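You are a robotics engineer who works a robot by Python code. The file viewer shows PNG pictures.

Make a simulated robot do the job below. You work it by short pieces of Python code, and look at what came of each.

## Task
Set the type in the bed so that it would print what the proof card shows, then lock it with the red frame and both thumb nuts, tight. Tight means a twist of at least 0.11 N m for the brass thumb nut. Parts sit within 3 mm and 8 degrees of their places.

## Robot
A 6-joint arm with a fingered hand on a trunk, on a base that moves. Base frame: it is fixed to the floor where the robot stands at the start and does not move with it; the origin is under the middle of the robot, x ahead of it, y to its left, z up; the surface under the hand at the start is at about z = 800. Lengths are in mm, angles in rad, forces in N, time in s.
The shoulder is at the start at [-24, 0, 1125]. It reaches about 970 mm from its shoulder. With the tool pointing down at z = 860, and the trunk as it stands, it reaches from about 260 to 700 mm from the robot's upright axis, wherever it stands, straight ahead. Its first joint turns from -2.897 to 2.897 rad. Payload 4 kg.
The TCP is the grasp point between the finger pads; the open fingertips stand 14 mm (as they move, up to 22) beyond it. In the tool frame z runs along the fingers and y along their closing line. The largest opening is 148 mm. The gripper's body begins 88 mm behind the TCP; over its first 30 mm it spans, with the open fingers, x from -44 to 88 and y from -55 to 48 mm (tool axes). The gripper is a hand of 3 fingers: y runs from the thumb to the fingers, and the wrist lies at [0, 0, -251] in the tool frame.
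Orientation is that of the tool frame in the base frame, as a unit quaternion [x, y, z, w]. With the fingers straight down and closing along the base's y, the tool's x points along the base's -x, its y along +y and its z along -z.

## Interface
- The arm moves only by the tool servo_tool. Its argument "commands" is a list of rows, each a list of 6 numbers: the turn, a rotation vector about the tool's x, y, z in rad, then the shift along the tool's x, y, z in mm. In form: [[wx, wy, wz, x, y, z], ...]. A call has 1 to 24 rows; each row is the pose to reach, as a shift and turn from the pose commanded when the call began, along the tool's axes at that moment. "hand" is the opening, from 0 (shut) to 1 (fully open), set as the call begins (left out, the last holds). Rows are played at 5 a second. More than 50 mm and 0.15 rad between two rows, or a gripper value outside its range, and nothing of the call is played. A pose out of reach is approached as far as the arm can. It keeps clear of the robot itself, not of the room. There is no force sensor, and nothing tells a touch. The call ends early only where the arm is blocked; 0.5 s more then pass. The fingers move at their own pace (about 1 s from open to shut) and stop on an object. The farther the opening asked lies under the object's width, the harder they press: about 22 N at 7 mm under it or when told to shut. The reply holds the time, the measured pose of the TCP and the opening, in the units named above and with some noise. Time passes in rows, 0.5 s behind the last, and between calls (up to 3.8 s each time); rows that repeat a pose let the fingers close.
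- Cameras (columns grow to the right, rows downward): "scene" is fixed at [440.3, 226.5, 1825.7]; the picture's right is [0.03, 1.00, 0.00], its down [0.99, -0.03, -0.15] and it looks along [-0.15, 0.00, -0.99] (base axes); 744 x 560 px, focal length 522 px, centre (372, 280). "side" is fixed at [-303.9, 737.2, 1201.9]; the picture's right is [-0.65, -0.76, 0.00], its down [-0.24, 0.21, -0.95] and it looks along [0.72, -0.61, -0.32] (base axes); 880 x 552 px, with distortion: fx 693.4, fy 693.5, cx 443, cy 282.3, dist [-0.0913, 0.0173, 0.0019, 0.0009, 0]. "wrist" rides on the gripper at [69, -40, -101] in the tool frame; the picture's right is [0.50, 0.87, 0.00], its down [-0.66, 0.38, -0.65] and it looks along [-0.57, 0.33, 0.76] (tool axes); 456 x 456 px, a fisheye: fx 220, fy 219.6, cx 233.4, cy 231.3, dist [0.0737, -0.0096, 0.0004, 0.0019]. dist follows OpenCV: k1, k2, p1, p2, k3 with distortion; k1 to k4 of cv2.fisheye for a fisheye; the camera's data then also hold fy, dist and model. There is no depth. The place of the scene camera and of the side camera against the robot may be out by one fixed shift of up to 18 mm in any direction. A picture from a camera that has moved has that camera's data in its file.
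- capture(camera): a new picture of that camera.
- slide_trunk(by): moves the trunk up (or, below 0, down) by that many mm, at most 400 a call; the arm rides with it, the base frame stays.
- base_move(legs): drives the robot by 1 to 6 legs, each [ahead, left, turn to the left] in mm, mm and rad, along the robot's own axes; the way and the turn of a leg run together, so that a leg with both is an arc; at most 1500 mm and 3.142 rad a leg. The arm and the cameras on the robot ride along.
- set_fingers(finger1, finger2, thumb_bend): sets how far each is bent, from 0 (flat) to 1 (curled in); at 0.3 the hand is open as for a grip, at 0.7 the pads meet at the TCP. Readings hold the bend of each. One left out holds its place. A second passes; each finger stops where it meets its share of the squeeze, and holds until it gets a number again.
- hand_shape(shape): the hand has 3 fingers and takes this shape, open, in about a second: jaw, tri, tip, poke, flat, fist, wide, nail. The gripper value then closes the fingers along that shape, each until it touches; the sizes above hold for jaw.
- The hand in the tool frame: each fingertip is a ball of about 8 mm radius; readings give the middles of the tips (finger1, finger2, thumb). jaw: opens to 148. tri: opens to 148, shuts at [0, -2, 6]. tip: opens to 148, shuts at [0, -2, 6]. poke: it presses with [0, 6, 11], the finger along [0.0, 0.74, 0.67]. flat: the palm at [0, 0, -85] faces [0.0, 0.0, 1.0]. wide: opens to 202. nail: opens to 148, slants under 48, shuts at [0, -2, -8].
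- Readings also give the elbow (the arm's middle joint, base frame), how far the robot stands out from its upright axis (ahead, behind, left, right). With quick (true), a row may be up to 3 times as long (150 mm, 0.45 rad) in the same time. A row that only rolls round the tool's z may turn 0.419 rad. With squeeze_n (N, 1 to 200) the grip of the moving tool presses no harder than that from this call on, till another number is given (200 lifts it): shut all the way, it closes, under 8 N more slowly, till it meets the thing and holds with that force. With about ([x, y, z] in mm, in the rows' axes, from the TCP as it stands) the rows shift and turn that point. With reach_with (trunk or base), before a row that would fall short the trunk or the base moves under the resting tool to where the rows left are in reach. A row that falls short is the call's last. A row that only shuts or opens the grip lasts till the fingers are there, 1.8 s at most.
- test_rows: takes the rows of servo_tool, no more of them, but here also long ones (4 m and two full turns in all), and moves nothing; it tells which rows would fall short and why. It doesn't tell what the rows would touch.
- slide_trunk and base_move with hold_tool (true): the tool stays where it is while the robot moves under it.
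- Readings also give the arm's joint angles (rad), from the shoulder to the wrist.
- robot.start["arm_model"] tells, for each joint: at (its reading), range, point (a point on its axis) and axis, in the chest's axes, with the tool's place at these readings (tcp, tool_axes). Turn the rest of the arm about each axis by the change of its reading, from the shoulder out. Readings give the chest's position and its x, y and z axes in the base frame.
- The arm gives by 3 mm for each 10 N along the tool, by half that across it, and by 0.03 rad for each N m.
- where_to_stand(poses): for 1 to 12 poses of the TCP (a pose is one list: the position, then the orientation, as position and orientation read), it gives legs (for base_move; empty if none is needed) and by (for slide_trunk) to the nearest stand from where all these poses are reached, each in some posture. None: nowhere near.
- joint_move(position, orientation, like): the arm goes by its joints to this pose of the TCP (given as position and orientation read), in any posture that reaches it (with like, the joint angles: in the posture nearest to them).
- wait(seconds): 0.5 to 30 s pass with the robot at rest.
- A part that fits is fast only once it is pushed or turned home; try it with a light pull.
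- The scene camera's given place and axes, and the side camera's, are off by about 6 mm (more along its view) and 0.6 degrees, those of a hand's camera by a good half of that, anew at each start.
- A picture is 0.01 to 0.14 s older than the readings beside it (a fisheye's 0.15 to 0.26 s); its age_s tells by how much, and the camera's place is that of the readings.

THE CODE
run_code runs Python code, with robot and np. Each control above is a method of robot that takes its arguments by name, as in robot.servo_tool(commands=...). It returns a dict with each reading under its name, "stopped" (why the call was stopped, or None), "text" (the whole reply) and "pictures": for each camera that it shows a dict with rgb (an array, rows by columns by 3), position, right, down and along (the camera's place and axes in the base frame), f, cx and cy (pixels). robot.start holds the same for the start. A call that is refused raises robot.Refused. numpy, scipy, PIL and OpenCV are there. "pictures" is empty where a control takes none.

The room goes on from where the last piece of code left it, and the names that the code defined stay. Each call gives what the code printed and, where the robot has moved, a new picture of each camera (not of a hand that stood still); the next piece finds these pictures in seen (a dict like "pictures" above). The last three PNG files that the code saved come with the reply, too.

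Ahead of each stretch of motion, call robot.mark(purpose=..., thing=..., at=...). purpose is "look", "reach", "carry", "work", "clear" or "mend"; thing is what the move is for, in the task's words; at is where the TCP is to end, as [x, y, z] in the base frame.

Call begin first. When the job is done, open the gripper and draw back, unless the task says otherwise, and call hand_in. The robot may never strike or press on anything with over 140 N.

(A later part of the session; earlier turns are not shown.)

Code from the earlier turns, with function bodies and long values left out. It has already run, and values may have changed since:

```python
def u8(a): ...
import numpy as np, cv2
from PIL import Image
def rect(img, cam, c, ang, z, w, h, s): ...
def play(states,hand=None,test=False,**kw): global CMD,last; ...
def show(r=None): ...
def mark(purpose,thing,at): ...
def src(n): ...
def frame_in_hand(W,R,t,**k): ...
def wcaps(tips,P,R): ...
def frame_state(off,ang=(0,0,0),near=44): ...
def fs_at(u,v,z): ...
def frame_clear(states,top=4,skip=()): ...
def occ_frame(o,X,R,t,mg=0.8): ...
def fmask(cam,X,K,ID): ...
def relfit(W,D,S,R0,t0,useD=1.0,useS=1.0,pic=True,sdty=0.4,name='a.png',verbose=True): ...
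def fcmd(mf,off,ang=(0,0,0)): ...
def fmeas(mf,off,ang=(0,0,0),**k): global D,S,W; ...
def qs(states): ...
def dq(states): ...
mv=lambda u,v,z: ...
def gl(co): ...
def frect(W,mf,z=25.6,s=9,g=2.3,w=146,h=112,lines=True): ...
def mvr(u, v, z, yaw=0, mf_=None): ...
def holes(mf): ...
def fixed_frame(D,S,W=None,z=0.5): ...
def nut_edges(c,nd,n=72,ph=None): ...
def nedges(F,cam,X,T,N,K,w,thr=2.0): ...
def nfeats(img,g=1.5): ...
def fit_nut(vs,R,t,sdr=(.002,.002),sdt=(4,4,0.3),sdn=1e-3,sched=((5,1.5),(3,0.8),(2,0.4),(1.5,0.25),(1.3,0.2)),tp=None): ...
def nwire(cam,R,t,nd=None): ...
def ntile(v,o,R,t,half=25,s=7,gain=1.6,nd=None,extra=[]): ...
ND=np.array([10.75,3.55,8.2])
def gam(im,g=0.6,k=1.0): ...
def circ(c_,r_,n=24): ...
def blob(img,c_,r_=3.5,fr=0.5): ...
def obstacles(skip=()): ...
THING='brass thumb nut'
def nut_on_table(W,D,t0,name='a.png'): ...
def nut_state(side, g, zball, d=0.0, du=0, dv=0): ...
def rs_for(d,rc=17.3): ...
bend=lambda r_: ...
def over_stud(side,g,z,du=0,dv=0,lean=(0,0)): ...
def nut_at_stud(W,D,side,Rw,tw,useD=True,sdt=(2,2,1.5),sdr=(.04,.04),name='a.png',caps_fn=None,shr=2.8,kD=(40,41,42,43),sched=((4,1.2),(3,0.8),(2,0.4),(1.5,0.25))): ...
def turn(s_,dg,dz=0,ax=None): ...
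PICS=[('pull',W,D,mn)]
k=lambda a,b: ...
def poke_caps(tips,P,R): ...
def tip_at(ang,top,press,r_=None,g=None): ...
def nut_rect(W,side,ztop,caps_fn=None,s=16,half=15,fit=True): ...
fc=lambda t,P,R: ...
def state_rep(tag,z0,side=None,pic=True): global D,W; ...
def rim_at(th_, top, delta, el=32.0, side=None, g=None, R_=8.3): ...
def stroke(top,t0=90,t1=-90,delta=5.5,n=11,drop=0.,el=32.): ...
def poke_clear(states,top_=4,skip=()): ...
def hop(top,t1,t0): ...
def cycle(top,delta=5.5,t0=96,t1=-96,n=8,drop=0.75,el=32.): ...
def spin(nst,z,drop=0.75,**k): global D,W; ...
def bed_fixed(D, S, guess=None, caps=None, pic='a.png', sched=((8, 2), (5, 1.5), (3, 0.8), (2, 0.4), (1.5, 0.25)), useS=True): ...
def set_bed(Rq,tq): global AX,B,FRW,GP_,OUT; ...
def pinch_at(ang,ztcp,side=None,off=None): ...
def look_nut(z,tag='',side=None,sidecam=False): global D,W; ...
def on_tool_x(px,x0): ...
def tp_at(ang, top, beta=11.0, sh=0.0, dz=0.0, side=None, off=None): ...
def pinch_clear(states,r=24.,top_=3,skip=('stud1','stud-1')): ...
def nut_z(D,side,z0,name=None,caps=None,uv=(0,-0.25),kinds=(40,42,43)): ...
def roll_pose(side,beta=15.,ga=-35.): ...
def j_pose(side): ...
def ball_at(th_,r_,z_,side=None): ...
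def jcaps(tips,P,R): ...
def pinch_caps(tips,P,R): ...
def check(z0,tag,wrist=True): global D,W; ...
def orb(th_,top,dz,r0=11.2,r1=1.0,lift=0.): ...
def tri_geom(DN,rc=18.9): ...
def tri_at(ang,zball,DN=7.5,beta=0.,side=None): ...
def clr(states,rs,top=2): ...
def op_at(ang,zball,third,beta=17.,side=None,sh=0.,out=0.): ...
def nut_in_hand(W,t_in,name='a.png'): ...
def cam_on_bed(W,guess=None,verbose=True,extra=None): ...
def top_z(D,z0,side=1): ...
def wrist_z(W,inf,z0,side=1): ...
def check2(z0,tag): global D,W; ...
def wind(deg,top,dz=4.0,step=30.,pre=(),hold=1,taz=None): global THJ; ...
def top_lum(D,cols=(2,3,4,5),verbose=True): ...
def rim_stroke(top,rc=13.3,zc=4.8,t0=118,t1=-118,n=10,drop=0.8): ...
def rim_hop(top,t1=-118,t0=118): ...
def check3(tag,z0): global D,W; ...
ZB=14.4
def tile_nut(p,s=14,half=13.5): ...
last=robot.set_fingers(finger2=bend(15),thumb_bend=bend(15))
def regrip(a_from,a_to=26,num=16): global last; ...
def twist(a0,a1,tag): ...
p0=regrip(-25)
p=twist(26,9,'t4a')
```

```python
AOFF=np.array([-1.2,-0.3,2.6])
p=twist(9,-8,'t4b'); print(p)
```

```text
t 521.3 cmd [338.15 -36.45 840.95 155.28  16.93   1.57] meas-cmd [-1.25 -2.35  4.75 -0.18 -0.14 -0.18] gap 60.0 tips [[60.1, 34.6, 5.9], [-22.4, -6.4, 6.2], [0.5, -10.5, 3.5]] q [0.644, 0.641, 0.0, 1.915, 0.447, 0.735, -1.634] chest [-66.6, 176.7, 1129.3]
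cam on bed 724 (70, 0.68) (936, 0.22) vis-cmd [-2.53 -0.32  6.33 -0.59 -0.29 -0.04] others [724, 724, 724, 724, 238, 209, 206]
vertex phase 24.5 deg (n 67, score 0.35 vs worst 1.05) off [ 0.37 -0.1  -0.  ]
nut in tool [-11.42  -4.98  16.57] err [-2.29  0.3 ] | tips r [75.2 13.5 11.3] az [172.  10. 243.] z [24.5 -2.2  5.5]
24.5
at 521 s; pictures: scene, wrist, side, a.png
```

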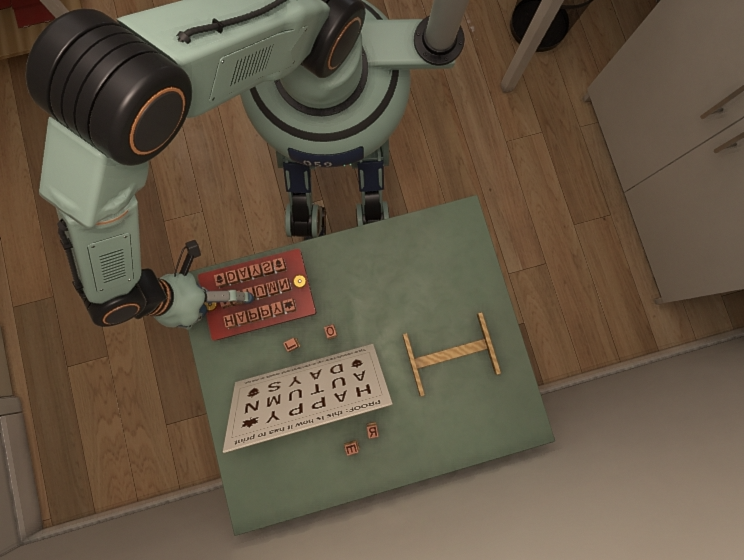

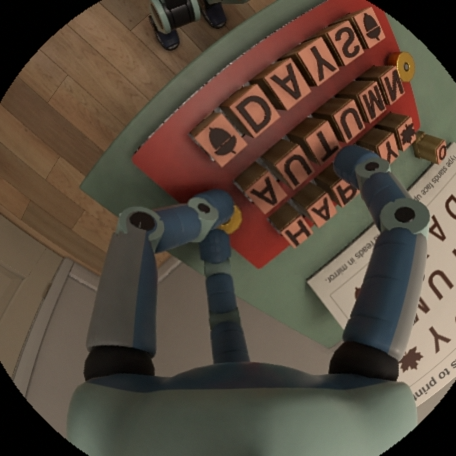

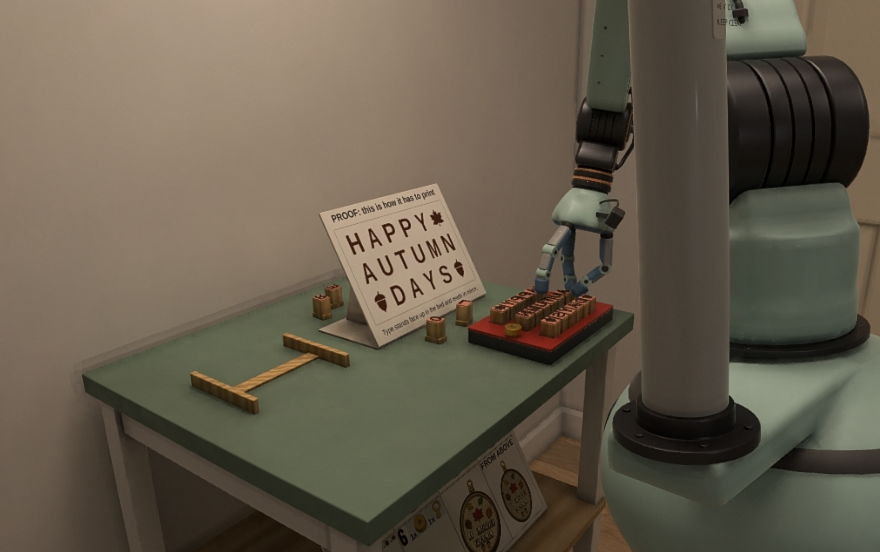

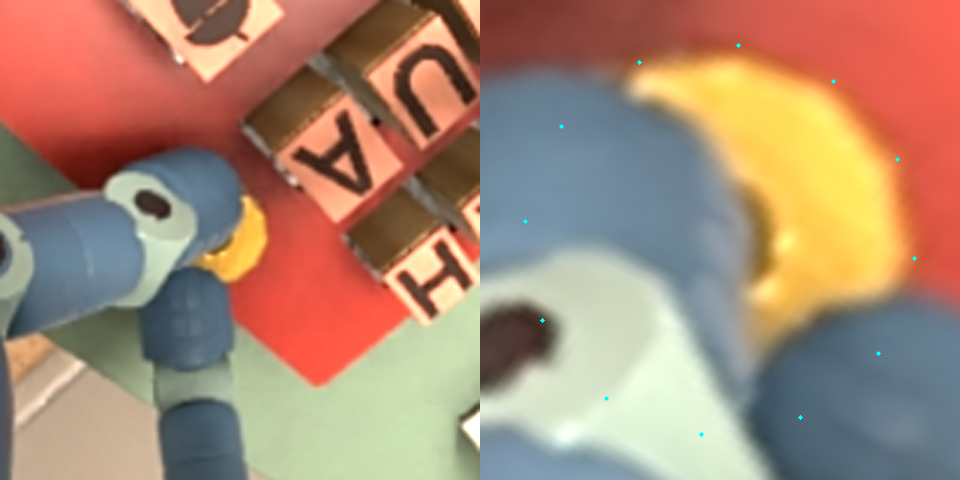

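```python
for i,p in list(enumerate(PICS))[-80:]:
    try: print(i,p[0],round(p[3].get('time',0),1),p[4:6],np.round(p[7],1) if len(p)>7 else '')
    except Exception as e: print(i,p[0],len(p))
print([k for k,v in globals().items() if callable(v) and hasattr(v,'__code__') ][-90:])
print({k:v for k,v in last.items() if k not in('pictures','text')})
```

```text
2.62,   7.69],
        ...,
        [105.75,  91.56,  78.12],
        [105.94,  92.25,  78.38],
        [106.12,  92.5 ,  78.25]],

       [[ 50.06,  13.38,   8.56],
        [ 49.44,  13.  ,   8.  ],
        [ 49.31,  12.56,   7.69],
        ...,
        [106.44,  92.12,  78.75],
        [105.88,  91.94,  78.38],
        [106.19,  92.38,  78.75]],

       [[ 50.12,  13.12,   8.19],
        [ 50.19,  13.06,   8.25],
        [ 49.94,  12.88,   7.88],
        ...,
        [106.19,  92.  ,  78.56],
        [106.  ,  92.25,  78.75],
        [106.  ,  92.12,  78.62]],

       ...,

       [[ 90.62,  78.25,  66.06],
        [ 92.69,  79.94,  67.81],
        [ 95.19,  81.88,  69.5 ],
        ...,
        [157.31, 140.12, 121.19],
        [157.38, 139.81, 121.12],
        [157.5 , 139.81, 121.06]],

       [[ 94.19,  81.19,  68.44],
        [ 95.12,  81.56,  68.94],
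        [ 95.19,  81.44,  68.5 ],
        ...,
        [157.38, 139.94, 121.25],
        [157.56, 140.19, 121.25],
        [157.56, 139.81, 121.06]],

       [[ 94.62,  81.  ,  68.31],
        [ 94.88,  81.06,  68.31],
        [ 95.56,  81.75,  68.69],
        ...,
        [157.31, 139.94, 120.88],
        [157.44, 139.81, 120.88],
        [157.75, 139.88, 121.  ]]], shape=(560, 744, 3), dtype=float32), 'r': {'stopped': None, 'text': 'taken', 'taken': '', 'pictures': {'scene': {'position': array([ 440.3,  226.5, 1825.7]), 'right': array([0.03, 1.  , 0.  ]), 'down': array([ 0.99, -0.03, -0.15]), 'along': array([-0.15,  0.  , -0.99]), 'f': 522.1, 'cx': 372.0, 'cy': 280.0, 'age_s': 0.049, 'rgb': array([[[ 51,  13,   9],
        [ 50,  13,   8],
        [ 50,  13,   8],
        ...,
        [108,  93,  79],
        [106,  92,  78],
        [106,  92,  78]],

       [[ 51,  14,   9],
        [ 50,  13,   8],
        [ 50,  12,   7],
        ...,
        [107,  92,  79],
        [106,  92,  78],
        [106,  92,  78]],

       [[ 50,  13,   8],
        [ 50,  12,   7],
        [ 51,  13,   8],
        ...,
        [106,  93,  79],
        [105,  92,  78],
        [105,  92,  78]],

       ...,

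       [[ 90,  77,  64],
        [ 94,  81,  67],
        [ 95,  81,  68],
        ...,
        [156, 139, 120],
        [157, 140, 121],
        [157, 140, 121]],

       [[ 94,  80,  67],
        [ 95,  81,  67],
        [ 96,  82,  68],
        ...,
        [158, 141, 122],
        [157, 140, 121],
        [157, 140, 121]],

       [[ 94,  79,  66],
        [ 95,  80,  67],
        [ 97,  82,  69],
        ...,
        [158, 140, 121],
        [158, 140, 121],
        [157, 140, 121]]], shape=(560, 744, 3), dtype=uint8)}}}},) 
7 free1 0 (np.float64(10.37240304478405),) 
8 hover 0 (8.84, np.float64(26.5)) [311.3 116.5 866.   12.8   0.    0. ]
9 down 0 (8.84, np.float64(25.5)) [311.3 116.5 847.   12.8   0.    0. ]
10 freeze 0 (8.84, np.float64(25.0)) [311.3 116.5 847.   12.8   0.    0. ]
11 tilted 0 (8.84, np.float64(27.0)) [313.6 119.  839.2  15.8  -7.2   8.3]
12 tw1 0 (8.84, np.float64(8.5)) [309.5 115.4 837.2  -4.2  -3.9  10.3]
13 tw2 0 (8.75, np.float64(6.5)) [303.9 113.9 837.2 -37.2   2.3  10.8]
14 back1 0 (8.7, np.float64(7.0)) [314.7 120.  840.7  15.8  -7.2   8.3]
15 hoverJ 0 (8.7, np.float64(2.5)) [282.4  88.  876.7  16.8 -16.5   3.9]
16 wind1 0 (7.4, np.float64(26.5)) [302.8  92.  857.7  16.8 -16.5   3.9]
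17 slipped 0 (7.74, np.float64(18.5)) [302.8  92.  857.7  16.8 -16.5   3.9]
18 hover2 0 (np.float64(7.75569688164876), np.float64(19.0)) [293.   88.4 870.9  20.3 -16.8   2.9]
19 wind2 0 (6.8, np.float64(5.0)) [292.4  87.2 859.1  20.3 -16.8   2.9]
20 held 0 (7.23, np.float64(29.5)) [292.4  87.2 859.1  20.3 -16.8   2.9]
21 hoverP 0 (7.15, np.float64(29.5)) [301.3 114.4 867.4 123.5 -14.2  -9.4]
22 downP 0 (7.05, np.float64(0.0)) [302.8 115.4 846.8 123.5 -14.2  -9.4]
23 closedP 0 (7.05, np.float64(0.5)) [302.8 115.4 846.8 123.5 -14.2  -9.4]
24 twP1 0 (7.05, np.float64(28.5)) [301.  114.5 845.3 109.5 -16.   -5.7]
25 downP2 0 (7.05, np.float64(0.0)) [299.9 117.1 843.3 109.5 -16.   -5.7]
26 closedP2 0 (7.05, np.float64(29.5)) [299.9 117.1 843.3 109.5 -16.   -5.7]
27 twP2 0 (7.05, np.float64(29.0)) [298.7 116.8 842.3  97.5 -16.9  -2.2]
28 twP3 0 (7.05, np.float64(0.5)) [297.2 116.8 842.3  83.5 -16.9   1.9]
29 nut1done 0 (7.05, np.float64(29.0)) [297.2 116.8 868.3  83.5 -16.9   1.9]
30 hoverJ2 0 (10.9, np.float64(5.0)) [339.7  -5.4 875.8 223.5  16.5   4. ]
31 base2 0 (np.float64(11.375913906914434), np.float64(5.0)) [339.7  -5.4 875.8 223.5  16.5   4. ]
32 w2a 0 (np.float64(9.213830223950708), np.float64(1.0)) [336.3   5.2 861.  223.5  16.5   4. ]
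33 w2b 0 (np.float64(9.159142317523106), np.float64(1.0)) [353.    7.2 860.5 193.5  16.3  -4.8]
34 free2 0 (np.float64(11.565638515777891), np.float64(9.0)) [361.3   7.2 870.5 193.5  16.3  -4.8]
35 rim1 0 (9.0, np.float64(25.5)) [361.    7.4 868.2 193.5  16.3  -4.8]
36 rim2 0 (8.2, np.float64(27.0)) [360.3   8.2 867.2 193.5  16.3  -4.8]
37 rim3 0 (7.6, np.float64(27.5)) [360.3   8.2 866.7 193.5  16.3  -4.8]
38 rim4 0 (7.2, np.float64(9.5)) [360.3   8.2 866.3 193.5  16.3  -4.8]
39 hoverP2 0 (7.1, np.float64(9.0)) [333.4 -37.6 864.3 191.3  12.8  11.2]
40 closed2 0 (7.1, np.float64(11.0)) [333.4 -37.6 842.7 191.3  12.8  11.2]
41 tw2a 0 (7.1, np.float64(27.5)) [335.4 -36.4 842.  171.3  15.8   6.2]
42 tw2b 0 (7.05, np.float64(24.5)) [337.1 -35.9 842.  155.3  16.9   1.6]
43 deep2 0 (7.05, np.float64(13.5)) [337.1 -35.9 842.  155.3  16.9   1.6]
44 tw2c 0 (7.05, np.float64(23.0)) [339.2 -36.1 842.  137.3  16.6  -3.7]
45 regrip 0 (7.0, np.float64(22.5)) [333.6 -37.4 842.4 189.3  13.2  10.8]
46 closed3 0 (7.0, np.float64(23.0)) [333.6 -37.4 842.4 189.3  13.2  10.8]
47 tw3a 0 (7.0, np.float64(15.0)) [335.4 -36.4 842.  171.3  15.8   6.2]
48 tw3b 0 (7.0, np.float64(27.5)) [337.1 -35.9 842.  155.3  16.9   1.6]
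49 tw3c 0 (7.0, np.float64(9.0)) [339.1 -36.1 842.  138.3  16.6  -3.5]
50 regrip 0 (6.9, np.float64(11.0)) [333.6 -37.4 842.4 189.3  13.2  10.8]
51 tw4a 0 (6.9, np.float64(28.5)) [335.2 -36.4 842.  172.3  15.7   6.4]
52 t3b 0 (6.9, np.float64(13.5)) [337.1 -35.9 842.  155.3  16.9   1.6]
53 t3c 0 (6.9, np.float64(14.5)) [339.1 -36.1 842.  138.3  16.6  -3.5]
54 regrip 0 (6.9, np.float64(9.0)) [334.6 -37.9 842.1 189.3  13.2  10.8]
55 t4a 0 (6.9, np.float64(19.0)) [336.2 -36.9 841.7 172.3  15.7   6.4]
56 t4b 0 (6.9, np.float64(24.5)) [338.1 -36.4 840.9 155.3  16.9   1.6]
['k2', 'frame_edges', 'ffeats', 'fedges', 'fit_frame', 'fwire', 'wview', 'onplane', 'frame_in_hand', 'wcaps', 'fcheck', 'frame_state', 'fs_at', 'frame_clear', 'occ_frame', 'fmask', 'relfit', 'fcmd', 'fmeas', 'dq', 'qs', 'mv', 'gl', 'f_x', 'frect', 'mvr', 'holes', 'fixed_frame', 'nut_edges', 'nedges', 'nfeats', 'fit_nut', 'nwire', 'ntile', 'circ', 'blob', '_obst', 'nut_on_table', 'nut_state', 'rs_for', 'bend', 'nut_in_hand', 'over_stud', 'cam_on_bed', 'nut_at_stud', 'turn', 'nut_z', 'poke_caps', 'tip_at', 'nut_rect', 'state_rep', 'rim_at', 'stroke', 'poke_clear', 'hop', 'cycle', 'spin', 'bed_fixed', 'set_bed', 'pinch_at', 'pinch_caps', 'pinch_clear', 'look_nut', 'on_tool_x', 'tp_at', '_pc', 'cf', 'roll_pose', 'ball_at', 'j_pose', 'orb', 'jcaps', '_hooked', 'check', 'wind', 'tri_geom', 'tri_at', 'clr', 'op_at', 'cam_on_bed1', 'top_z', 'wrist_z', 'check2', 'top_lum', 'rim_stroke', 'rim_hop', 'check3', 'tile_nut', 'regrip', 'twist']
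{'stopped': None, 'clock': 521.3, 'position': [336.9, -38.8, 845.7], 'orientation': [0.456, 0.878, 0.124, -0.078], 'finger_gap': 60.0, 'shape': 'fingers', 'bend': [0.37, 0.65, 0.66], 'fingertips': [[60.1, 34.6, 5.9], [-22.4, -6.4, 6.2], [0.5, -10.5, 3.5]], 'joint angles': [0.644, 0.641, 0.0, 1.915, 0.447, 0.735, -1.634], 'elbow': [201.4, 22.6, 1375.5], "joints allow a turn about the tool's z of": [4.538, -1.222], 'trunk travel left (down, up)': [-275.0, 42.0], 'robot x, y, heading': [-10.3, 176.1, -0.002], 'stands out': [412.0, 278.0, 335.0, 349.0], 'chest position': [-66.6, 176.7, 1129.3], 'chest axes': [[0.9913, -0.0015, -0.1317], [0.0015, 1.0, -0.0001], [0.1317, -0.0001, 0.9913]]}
at 521 s; pictures: none, as the robot has not moved
```

```python
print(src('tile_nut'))
def tl(i,half=6,s=24):
    p=PICS[i]; inf=p[6]; im=rect(p[1]['rgb'],inf['cam'],inf['tn'],0,inf['tn'][2]+ND[2],2*half,2*half,s); im=u8(255*np.clip(im*1.7/255,0,1)).copy()
    d=(inf['cam'].t-inf['tn']-[0,0,ND[2]]); e=d[:2]/np.linalg.norm(d[:2]); c=half*s
    cv2.line(im,(int(c+e[0]*5*s),int(c-e[1]*5*s)),(int(c+e[0]*6*s),int(c-e[1]*6*s)),(255,0,0),2)
    cv2.putText(im,'%d %s %.0f'%(i,p[0],np.degrees(np.arctan2(np.linalg.norm(d[:2]),d[2]))),(2,14),0,0.5,(0,0,0),1); return im
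ids=[11,14,21,22,25,29,37,38,39,45,50,54]
T_=[tl(i) for i in ids]; Image.fromarray(np.vstack([np.hstack(T_[k:k+4]) for k in (0,4,8)])).save('a.png')
```

```text
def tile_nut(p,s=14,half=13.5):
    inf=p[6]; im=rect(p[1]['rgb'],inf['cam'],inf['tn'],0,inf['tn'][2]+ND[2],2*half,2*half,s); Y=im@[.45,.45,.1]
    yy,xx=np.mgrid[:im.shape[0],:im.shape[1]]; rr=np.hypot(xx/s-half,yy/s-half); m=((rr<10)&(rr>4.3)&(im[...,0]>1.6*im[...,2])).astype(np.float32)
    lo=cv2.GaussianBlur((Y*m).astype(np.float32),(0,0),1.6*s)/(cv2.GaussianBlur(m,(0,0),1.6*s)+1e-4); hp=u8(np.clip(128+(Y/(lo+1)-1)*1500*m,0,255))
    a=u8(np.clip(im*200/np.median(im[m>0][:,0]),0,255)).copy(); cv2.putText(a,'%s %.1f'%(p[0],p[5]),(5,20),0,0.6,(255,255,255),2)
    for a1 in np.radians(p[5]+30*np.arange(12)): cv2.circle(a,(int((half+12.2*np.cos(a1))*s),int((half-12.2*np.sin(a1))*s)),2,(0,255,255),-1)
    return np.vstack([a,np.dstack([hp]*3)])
at 521 s; pictures: a.png
```

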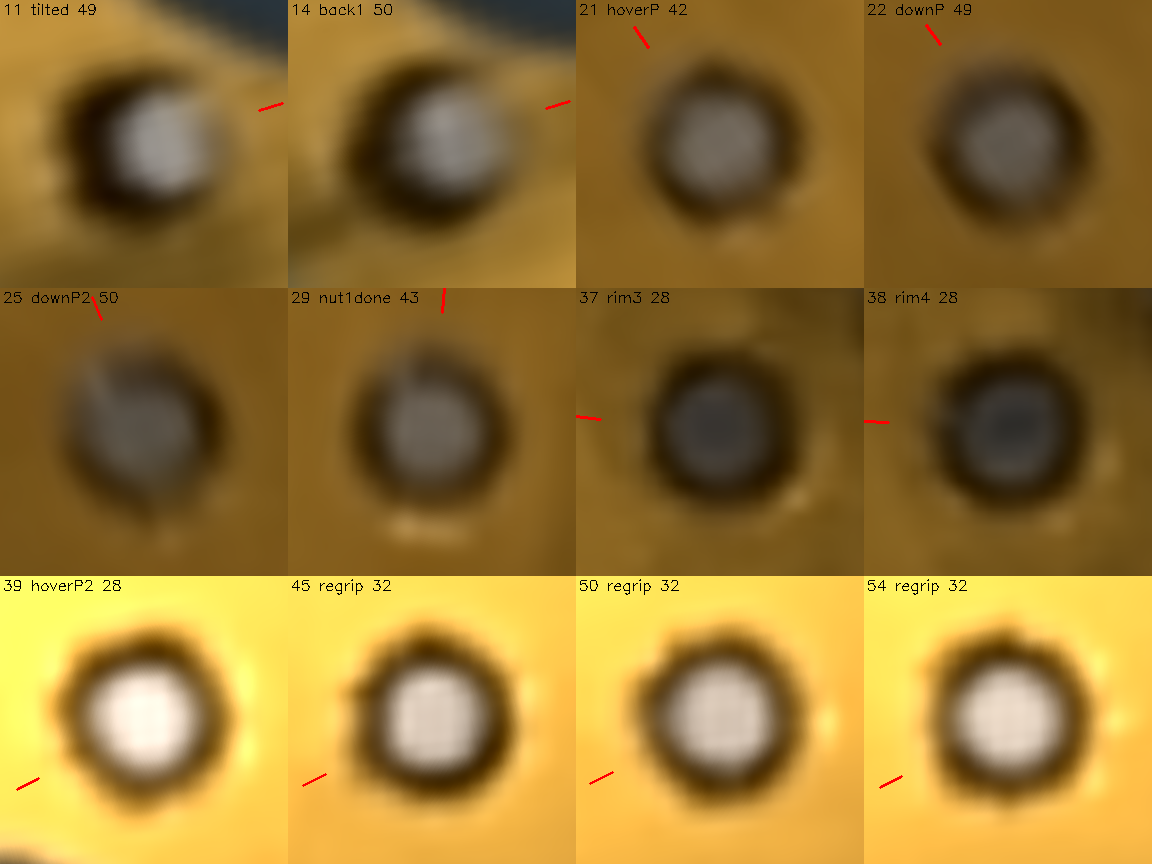

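```python
from scipy.optimize import least_squares as lsq_
from scipy.special import erf as erf_
def stud_fit(p,verbose=False):
    inf=p[6]; cam=inf['cam']; top=inf['tn']+[0,0,ND[2]]; rgb=p[1]['rgb'].astype(float); c=cam.proj(top[None])[0]
    xs=np.arange(int(c[0])-13,int(c[0])+14); ys=np.arange(int(c[1])-13,int(c[1])+14); S=5
    xx=(xs[0]-0.5+(np.arange(len(xs)*S)+0.5)/S); yy=(ys[0]-0.5+(np.arange(len(ys)*S)+0.5)/S); G=np.stack(np.meshgrid(xx,yy),-1).reshape(-1,2)
    Pw=(cam.onz(G,top[2])-top)[:,:2].reshape(len(yy),len(xx),2); Pp=Pw[S//2::S,S//2::S]; m=np.hypot(Pp[...,0],Pp[...,1])<5.6
    I=(rgb[ys[0]:ys[-1]+1,xs[0]:xs[-1]+1]); Y=I@[.299,.587,.114]; ch=np.c_[Y[m]]
    def res(x):
        h=0.5*(1+erf_((x[4]-np.hypot(Pw[...,0]-x[0],Pw[...,1]-x[1]))/0.1)); s=0.5*(1+erf_((x[5]-np.hypot(Pw[...,0]-x[0]-x[2],Pw[...,1]-x[1]-x[3]))/0.1))
        f=lambda a:cv2.GaussianBlur(a,(0,0),abs(x[6])*S)[S//2::S,S//2::S][m]
        a,b=f((1-h)*(1-s)),f(s); M=np.c_[a,a*Pp[...,0][m],a*Pp[...,1][m],b,1-a-b]; co=np.linalg.lstsq(M,ch,rcond=None)[0]; return ((M@co-ch)/ch.mean()).ravel()
    r=lsq_(res,[0,0,0,0,3.3,2.3,0.7],diff_step=None,x_scale=0.1,loss='soft_l1',f_scale=0.05); x=r.x
    d=cam.t-top; e=d[:2]/np.linalg.norm(d[:2]); tn=np.linalg.norm(d[:2])/d[2]
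    return -(x[2:4]@e)/tn, x[2:4]@[-e[1],e[0]], x[4],x[5],x[6],np.sqrt((r.fun**2).mean())
for i in list(range(11,56)):
    try: print(i,PICS[i][0],PICS[i][5],'protrude %.2f lateral %.2f Rh %.2f Rs %.2f sig %.2f rms %.3f'%stud_fit(PICS[i]))
    except Exception as e: print(i,'err',e)
```

```text
11 tilted 27.0 protrude -1.02 lateral -0.05 Rh 3.34 Rs 2.16 sig 0.79 rms 0.116
12 tw1 8.5 protrude -1.14 lateral 0.00 Rh 3.49 Rs 2.09 sig 0.77 rms 0.079
13 tw2 6.5 protrude -0.19 lateral 0.01 Rh 2.74 Rs 2.36 sig 1.31 rms 0.102
14 back1 7.0 protrude -1.05 lateral 0.16 Rh 3.55 Rs 2.19 sig 0.78 rms 0.111
15 hoverJ 2.5 protrude -0.68 lateral -0.05 Rh 3.50 Rs 2.07 sig 0.76 rms 0.066
16 wind1 26.5 protrude -3.87 lateral 0.00 Rh 10.77 Rs 2.28 sig 6.93 rms 0.259
17 slipped 18.5 protrude -0.13 lateral -0.03 Rh 3.47 Rs 2.09 sig 0.65 rms 0.064
18 hover2 19.0 protrude -1.49 lateral -2.62 Rh 6.71 Rs 2.57 sig 0.75 rms 0.159
19 wind2 5.0 protrude 11.35 lateral -20.22 Rh 3.93 Rs -3.02 sig 0.68 rms 0.182
20 held 29.5 protrude 0.28 lateral 0.18 Rh 3.35 Rs 2.07 sig 0.69 rms 0.187
21 hoverP 29.5 protrude -0.06 lateral 0.03 Rh 3.37 Rs 2.01 sig 0.60 rms 0.053
22 downP 0.0 protrude -0.04 lateral 0.02 Rh 3.00 Rs 2.46 sig 0.83 rms 0.040
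23 closedP 0.5 protrude 0.13 lateral -0.06 Rh 3.42 Rs 1.90 sig 0.53 rms 0.057
24 twP1 28.5 protrude -0.20 lateral 0.33 Rh 3.24 Rs 2.11 sig 0.58 rms 0.120
25 downP2 0.0 protrude -0.11 lateral 0.13 Rh 3.06 Rs 2.53 sig 0.82 rms 0.058
26 closedP2 29.5 protrude -0.14 lateral -0.12 Rh 3.40 Rs 1.99 sig 0.59 rms 0.067
27 twP2 29.0 protrude -0.14 lateral -0.32 Rh 3.26 Rs 2.10 sig 0.60 rms 0.059
28 twP3 0.5 protrude -0.22 lateral -0.02 Rh 3.11 Rs 2.08 sig 0.65 rms 0.112
29 nut1done 29.0 protrude -0.10 lateral -0.00 Rh 3.26 Rs 2.02 sig 0.62 rms 0.074
30 hoverJ2 5.0 protrude -1.27 lateral 0.53 Rh 3.34 Rs 2.23 sig 0.84 rms 0.058
31 base2 5.0 protrude -1.13 lateral 0.53 Rh 3.33 Rs 2.22 sig 0.84 rms 0.058
32 w2a 1.0 protrude -6.87 lateral -0.15 Rh 3.15 Rs 2.60 sig 1.49 rms 0.146
33 w2b 1.0 protrude -6.79 lateral 4.42 Rh 4.47 Rs 3.60 sig 0.65 rms 0.022
34 free2 9.0 protrude -2.49 lateral 0.10 Rh 3.31 Rs 1.82 sig 0.60 rms 0.084
35 rim1 25.5 protrude -1.95 lateral -0.02 Rh 3.44 Rs 1.89 sig 0.62 rms 0.072
36 rim2 27.0 protrude 4.50 lateral -0.44 Rh 3.40 Rs 1.20 sig 0.62 rms 0.078
37 rim3 27.5 protrude -0.36 lateral 0.01 Rh 3.35 Rs 2.12 sig 0.67 rms 0.082
38 rim4 9.5 protrude 0.09 lateral 0.19 Rh 3.37 Rs 2.18 sig 0.66 rms 0.089
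39 hoverP2 9.0 protrude -0.07 lateral 0.08 Rh 3.54 Rs 2.09 sig 0.69 rms 0.057
40 closed2 11.0 protrude 0.08 lateral 0.04 Rh 3.50 Rs 2.01 sig 0.58 rms 0.063
41 tw2a 27.5 protrude 0.07 lateral -0.04 Rh 3.50 Rs 2.06 sig 0.61 rms 0.080
42 tw2b 24.5 protrude 0.34 lateral 0.04 Rh 3.42 Rs 1.97 sig 0.56 rms 0.083
43 deep2 13.5 protrude 0.29 lateral -0.00 Rh 3.47 Rs 1.90 sig 0.52 rms 0.089
44 tw2c 23.0 protrude 0.33 lateral 0.05 Rh 3.44 Rs 1.97 sig 0.60 rms 0.093
45 regrip 22.5 protrude -0.01 lateral -0.09 Rh 3.33 Rs 2.18 sig 0.78 rms 0.064
46 closed3 23.0 protrude 0.19 lateral -0.00 Rh 3.47 Rs 2.09 sig 0.67 rms 0.068
47 tw3a 15.0 protrude 0.33 lateral 0.01 Rh 3.44 Rs 2.04 sig 0.66 rms 0.065
48 tw3b 27.5 protrude 0.56 lateral -0.02 Rh 3.46 Rs 1.96 sig 0.61 rms 0.084
49 tw3c 9.0 protrude 0.41 lateral 0.13 Rh 3.42 Rs 1.87 sig 0.54 rms 0.111
50 regrip 11.0 protrude 0.15 lateral -0.08 Rh 3.48 Rs 2.07 sig 0.71 rms 0.053
51 tw4a 28.5 protrude 0.23 lateral -0.04 Rh 3.47 Rs 1.95 sig 0.59 rms 0.084
52 t3b 13.5 protrude 0.25 lateral -0.00 Rh 3.44 Rs 2.01 sig 0.60 rms 0.061
53 t3c 14.5 protrude 0.61 lateral 0.02 Rh 3.40 Rs 1.97 sig 0.57 rms 0.081
54 regrip 9.0 protrude 0.07 lateral 0.02 Rh 3.49 Rs 2.02 sig 0.65 rms 0.068
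55 t4a 19.0 protrude 0.26 lateral -0.03 Rh 3.47 Rs 2.07 sig 0.65 rms 0.072
at 521 s; pictures: none, as the robot has not moved
```

```python
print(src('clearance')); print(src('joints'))
AOFF=np.array([-1.0,-0.9,2.3])
for zb_,out_ in ((14.4,2),(13,0.5),(12.5,0),(12.5,0.5)):
  for f1r in (68,82):
    for a_ in (26,20,0,-20,-25):
        try: print(zb_,out_,f1r,a_,clr([op_at(a_,zb_,0,out=out_)],(f1r,26,26),top=3))
        except Exception as e: print(e); break
```

```text
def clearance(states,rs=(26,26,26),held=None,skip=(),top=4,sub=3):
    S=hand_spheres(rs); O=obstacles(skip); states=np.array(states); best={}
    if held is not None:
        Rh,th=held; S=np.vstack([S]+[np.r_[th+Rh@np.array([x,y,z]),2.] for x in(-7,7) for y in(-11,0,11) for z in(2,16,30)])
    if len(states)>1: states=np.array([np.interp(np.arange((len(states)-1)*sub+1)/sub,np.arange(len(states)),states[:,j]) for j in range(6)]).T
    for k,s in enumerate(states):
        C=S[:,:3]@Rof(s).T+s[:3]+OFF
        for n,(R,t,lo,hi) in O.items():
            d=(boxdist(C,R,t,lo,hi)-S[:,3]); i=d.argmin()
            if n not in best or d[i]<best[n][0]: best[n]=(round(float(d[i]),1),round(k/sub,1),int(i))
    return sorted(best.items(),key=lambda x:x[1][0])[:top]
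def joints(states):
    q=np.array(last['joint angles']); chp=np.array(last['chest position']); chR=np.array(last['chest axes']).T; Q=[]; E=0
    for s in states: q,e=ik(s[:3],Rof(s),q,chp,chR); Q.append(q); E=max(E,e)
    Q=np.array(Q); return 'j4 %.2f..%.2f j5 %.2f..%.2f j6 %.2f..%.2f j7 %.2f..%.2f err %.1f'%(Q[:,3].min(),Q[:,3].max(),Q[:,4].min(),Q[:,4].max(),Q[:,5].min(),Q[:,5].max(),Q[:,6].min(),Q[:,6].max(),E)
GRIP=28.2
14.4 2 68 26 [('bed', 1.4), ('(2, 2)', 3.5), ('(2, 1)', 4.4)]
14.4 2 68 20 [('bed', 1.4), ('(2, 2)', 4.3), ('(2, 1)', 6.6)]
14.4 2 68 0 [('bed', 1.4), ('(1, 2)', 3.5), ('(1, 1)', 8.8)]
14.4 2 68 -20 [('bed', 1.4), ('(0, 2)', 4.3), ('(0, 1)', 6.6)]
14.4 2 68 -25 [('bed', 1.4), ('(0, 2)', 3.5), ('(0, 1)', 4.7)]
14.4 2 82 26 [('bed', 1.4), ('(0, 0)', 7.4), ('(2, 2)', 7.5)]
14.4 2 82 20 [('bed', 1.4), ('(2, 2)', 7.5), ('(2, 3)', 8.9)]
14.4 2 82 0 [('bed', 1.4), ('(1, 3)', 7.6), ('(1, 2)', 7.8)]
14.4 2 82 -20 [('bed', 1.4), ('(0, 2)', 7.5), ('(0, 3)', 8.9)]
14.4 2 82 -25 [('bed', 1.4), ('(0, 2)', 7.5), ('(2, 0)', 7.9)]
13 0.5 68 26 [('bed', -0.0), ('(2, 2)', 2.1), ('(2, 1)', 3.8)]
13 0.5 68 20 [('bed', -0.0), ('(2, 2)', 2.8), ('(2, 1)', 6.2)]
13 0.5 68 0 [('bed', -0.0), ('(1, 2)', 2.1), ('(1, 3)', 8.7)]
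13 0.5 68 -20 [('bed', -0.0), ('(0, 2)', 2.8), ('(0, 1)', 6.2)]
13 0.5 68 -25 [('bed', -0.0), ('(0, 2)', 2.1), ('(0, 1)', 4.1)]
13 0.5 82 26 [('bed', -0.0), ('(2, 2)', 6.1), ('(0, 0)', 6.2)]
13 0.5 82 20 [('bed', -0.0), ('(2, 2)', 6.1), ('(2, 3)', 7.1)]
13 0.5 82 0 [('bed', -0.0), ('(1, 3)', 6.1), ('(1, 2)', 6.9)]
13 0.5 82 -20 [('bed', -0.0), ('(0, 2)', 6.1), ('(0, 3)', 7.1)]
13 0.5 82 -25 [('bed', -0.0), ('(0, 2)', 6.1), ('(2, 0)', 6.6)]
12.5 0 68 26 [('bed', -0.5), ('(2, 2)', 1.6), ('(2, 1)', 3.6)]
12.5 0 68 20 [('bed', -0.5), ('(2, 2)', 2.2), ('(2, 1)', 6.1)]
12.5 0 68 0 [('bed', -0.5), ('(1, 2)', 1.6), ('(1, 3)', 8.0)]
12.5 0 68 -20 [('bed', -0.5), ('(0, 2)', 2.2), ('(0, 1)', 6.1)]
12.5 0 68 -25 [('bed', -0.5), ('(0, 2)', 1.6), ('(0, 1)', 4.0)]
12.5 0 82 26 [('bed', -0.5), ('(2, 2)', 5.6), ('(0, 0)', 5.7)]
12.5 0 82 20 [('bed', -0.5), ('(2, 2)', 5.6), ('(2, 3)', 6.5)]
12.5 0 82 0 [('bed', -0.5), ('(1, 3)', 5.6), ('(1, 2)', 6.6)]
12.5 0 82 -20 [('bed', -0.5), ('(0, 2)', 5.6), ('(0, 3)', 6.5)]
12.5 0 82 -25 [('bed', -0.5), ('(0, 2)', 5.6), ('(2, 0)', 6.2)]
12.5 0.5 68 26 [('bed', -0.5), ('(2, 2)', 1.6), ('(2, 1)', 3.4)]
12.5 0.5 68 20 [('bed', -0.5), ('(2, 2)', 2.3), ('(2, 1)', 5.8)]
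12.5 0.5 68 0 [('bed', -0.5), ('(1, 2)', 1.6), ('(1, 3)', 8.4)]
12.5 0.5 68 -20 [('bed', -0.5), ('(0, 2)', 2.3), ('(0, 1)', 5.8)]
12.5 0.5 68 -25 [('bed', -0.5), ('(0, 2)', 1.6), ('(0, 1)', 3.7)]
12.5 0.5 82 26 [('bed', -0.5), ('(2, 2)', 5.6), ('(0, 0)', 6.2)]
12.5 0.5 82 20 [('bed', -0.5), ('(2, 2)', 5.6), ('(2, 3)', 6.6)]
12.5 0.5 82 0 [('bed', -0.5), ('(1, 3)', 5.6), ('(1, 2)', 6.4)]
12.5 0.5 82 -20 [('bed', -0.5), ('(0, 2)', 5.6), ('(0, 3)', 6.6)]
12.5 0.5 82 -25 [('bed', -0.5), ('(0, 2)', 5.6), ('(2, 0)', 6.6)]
at 521 s; pictures: none, as the robot has not moved
```

```python
ZP,OP=13.4,0.3
def reopen(a_from,a_to=24):
    global last
    last=robot.set_fingers(finger1=bend(80),finger2=bend(26),thumb_bend=bend(26))
    n=max(4,int(np.ceil((a_to-a_from)/8))+1)
    rows=[op_at(a_,ZP+1.3,0,out=OP+0.5) for a_ in np.linspace(a_from,a_to,n)[1:-1]]+[op_at(a_to,ZP+0.4,0,out=OP),op_at(a_to,ZP,0,out=OP),op_at(a_to,ZP,0,out=OP)]
    play(rows); show(); r_=check3('reopen',6.9); print(r_, 'protrude %.2f'%stud_fit(PICS[-1])[0]); return r_[2]
mark('mend',THING,op_at(24,ZP,0,out=OP))
p0=reopen(-8)
```

```text
t 524.5 cmd [333.52 -35.82 840.95 187.28  13.53  10.3 ] meas-cmd [-0.52 -1.48  2.65  0.1  -0.58 -0.1 ] gap 80.9 tips [[69.4, 39.6, 6.2], [-22.9, 12.7, 5.9], [-0.6, -27.4, 6.1]] q [0.576, 0.665, 0.0, 1.85, 0.229, 0.803, -1.941] chest [-66.4, 176.6, 1129.3]
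frame moved [ 8.27  0.05 -0.01] turned -0.67 sd [0.25 0.13] [{300: (27, -0.07, 0.21), 301: (13, -0.05, 0.05), 310: (98, -0.0, 0.04), 311: (57, 0.01, 0.07)}]
side z [15.71 15.73  7.73 16.45] median 15.72
cam on bed 675 (39, 1.17) (837, 0.22) vis-cmd [-1.35 -0.53  3.77 -0.45 -0.33 -0.31] others [675, 674, 674, 482, 258, 177, 149]
vertex phase 25.0 deg (n 208, score 0.28 vs worst 0.90) off [0.25 0.07 0.  ]
nut in tool [-11.76  -6.66  13.59] err [-2.62 -1.38] | tips r [87.4 22.4 23.7] az [204. 108. -60.] z [24.5 -1.9 -2.2]
wrist z 6.95 sd 0.15 {40: (40, -0.08, 0.12), 41: (32, -0.07, 0.21), 42: (11, -0.21, 0.21)}
(15.71884107158369, np.float64(6.949374024226927), np.float64(25.0)) protrude 0.14
at 524 s; pictures: scene, wrist, side, a.png, b.png
```

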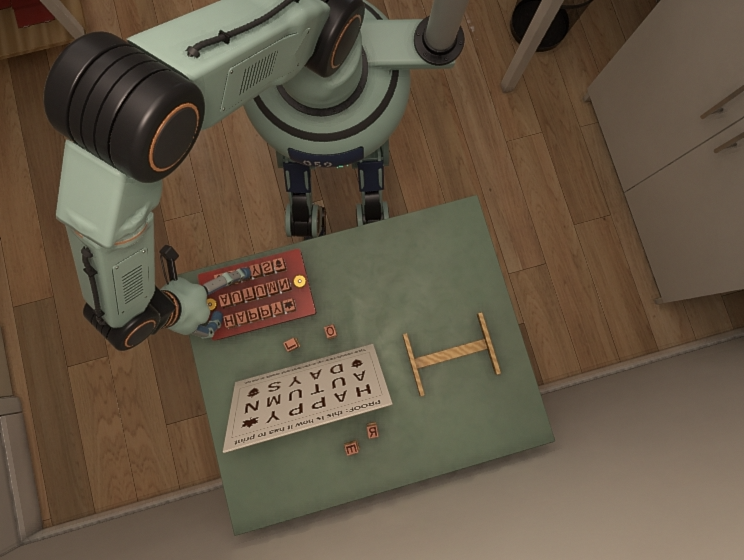

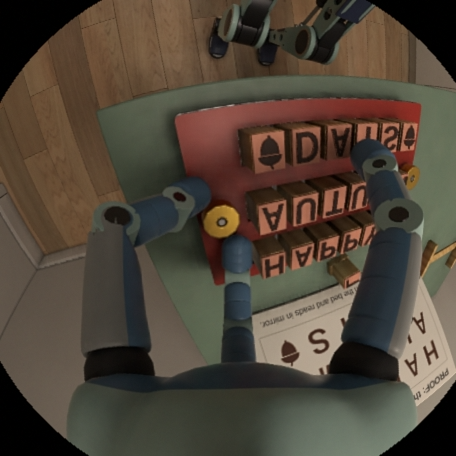

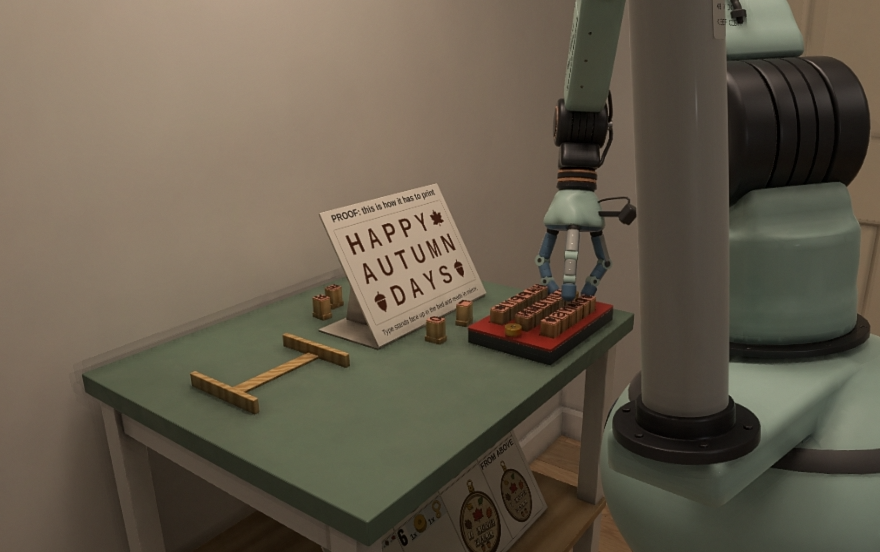

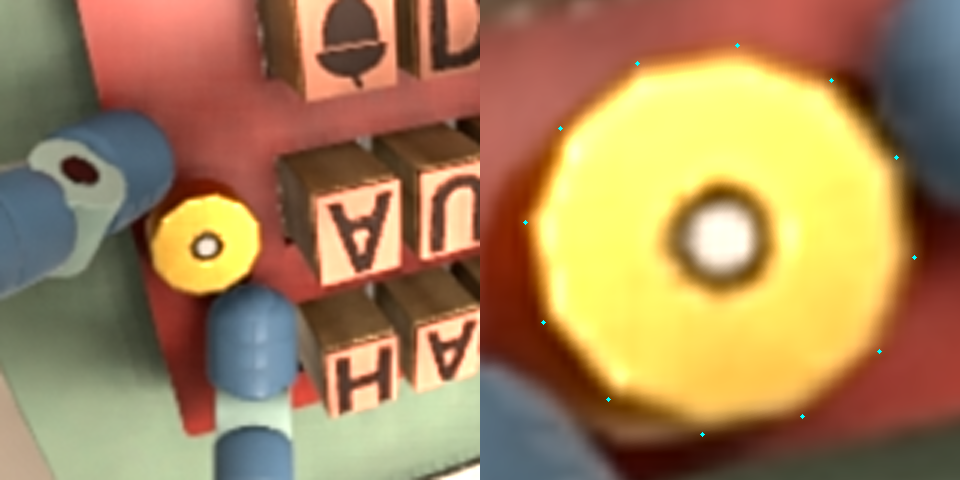

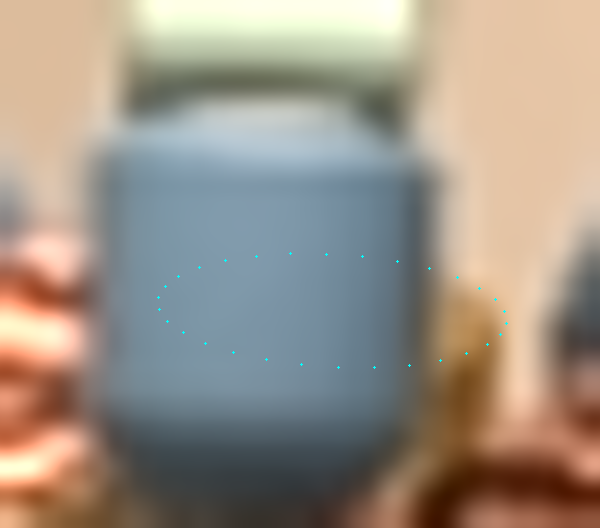

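```python
def tw(a0,a1,tag,dz=-0.5):
    rows=[op_at(a_,ZP+dz,0,out=OP) for a_ in np.linspace(a0,a1,4)[1:]]; rows+=[rows[-1]]*2; play(rows); show(); return look_nut(6.9,tag)[0]
mark('work',THING,op_at(-24,ZP-0.5,0,out=OP))
last=robot.set_fingers(finger2=bend(16),thumb_bend=bend(16))
print(look_nut(6.9,'closed5')[0])
print(tw(24,8,'t5a'))
```

```text
cam on bed 654 (47, 0.79) (744, 0.2) vis-cmd [-2.59 -0.3   4.2  -0.36 -0.34 -0.09] others [654, 647, 646, 645, 644, 265, 112]
vertex phase 1.0 deg (n 106, score 0.44 vs worst 1.00) off [0.46 0.32 0.  ]
nut in tool [-13.42  -6.44  13.62] err [-4.28 -1.16] | tips r [88.6 16.  16.9] az [205. 131. -78.] z [25.1  0.1 -0.6]
1.0
t 527.0 cmd [335.54 -34.69 840.45 171.28  15.84   6.17] meas-cmd [-3.14 -1.31  2.05 -0.13 -0.16  0.25] gap 75.3 tips [[69.4, 39.6, 6.2], [-14.0, 11.1, 5.0], [-0.1, -17.9, 6.5]] q [0.611, 0.661, 0.0, 1.874, 0.335, 0.78, -1.782] chest [-66.0, 177.4, 1129.7]
cam on bed 710 (59, 0.87) (889, 0.23) vis-cmd [-2.7  -0.16  4.01 -0.74 -0.42  0.09] others [710, 709, 706, 703, 670, 342, 67]
vertex phase 14.5 deg (n 117, score 0.56 vs worst 1.19) off [0.52 0.22 0.  ]
nut in tool [-13.39  -5.77  13.  ] err [-4.26 -0.49] | tips r [88.5 15.9 17.4] az [189. 117. -94.] z [24.3  0.6 -1.3]
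14.5
at 527 s; pictures: scene, wrist, side, a.png
```

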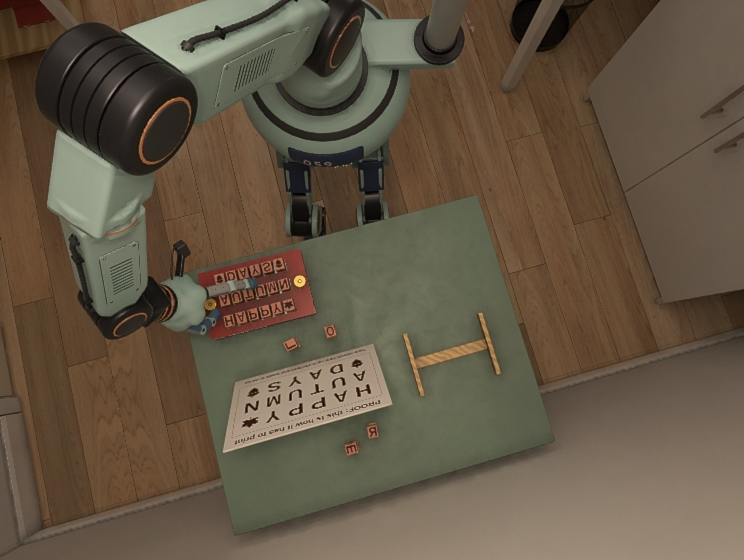

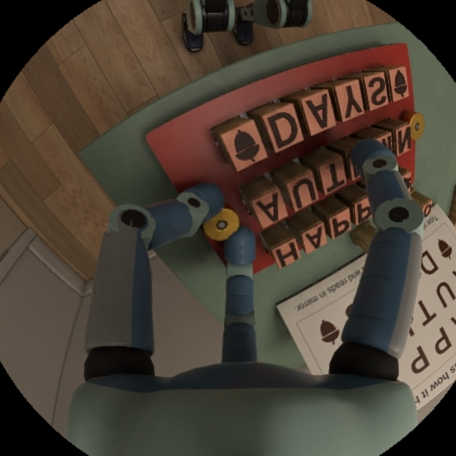

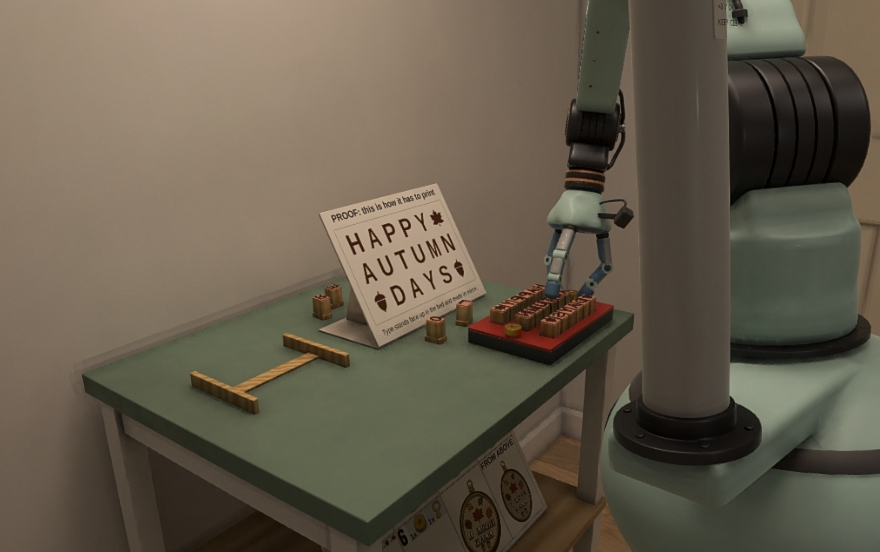

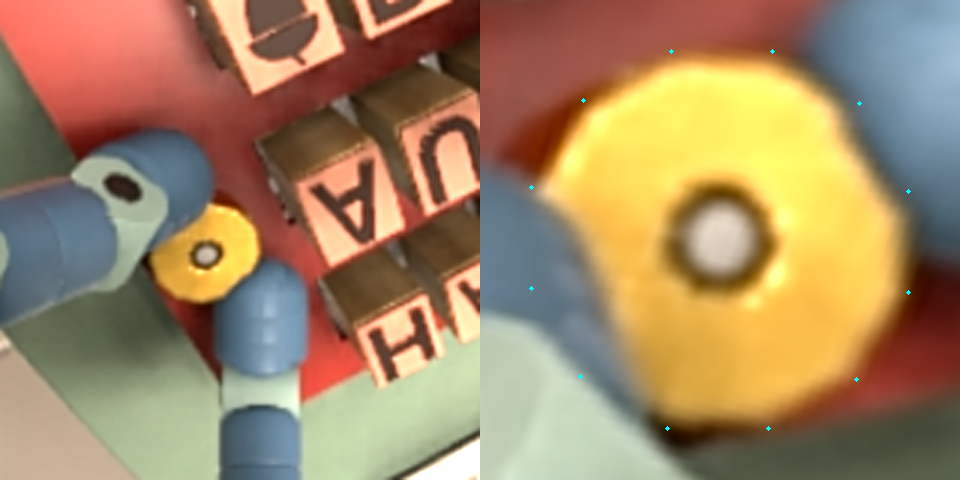

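```python
OP=1.3
print(tw(8,-9,'t5b',dz=-1.0))
```

```text
t 528.5 cmd [338.01 -35.14 839.95 154.28  16.95   1.27] meas-cmd [-2.11  0.34  0.45 -0.27  0.06 -0.15] gap 75.6 tips [[69.4, 39.6, 6.2], [-16.7, 10.5, 6.0], [-0.1, -17.9, 6.5]] q [0.644, 0.648, 0.0, 1.918, 0.464, 0.728, -1.634] chest [-65.7, 177.6, 1129.7]
cam on bed 777 (53, 0.27) (931, 0.21) vis-cmd [-2.05  0.27  4.33 -0.72 -0.28 -0.13] others [777, 777, 774, 773, 408, 345, 172]
vertex phase 6.5 deg (n 110, score 0.49 vs worst 0.90) off [0.75 0.2  0.01]
nut in tool [-12.48  -5.58  13.07] err [-3.34 -0.3 ] | tips r [87.6 16.2 17. ] az [171.  88. 252.] z [24.3 -1.2 -1.6]
6.5
at 529 s; pictures: scene, wrist, side, a.png
```

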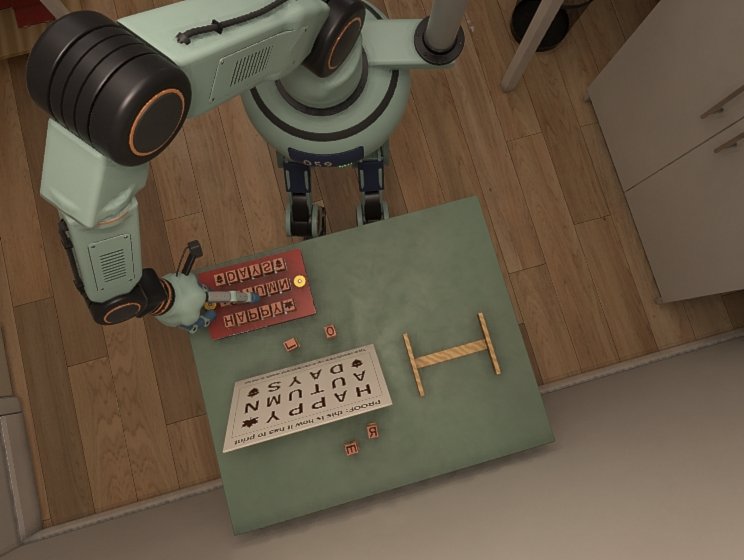

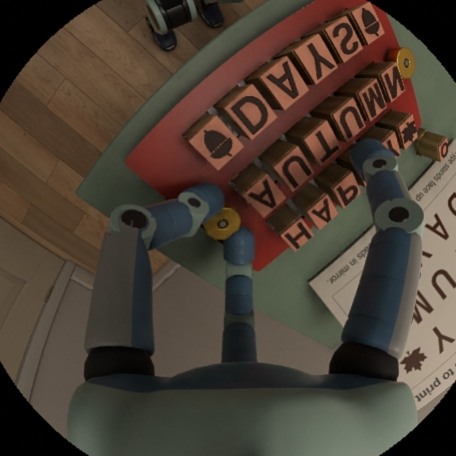

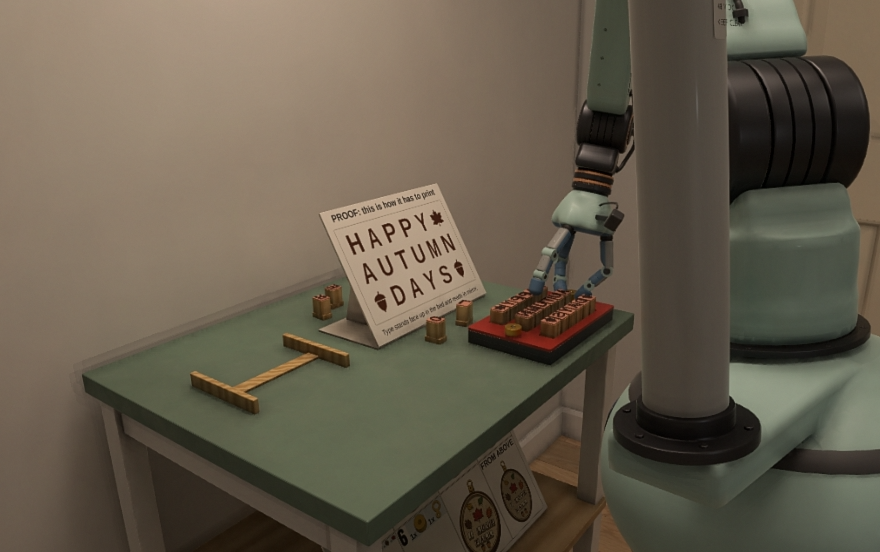

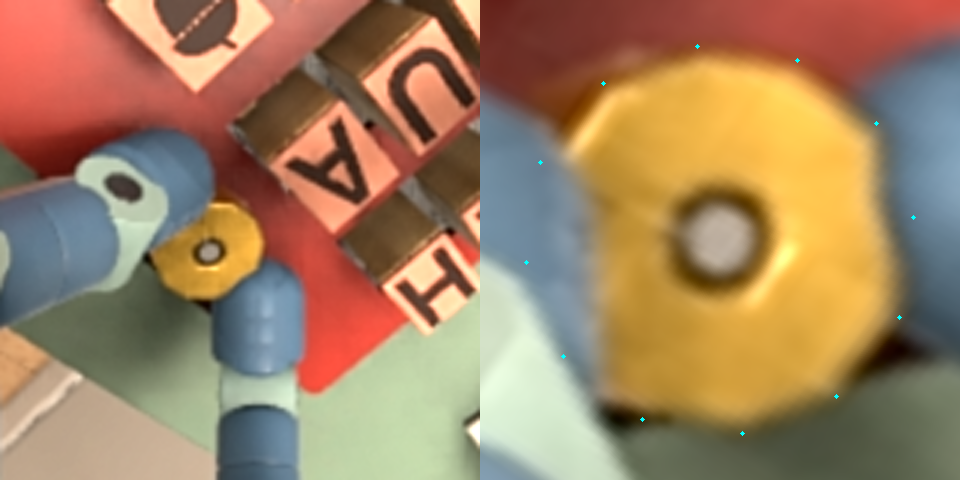

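```python
print(tw(-9,-26,'t5c',dz=-1.0))
```

```text
t 529.8 cmd [340.17 -35.3  839.95 137.28  16.58  -3.74] meas-cmd [-2.07 -1.6   1.95 -0.35 -0.39 -0.1 ] gap 75.1 tips [[69.4, 39.6, 6.2], [-16.7, 10.5, 6.0], [0.1, -18.8, 5.9]] q [0.663, 0.623, 0.0, 1.977, 0.588, 0.651, -1.473] chest [-65.7, 177.7, 1129.7]
cam on bed 771 (71, 0.34) (956, 0.24) vis-cmd [-2.46  0.04  4.02 -0.2  -0.4   0.06] others [771, 770, 768, 766, 484, 344, 315]
vertex phase 0.5 deg (n 135, score 0.53 vs worst 0.93) off [0.49 0.06 0.  ]
nut in tool [-11.87  -4.61  13.08] err [-2.73  0.66] | tips r [86.7 15.6 18.3] az [155.  68. 240.] z [23.8 -1.5 -1.4]
0.5
at 530 s; pictures: scene, wrist, side, a.png
```

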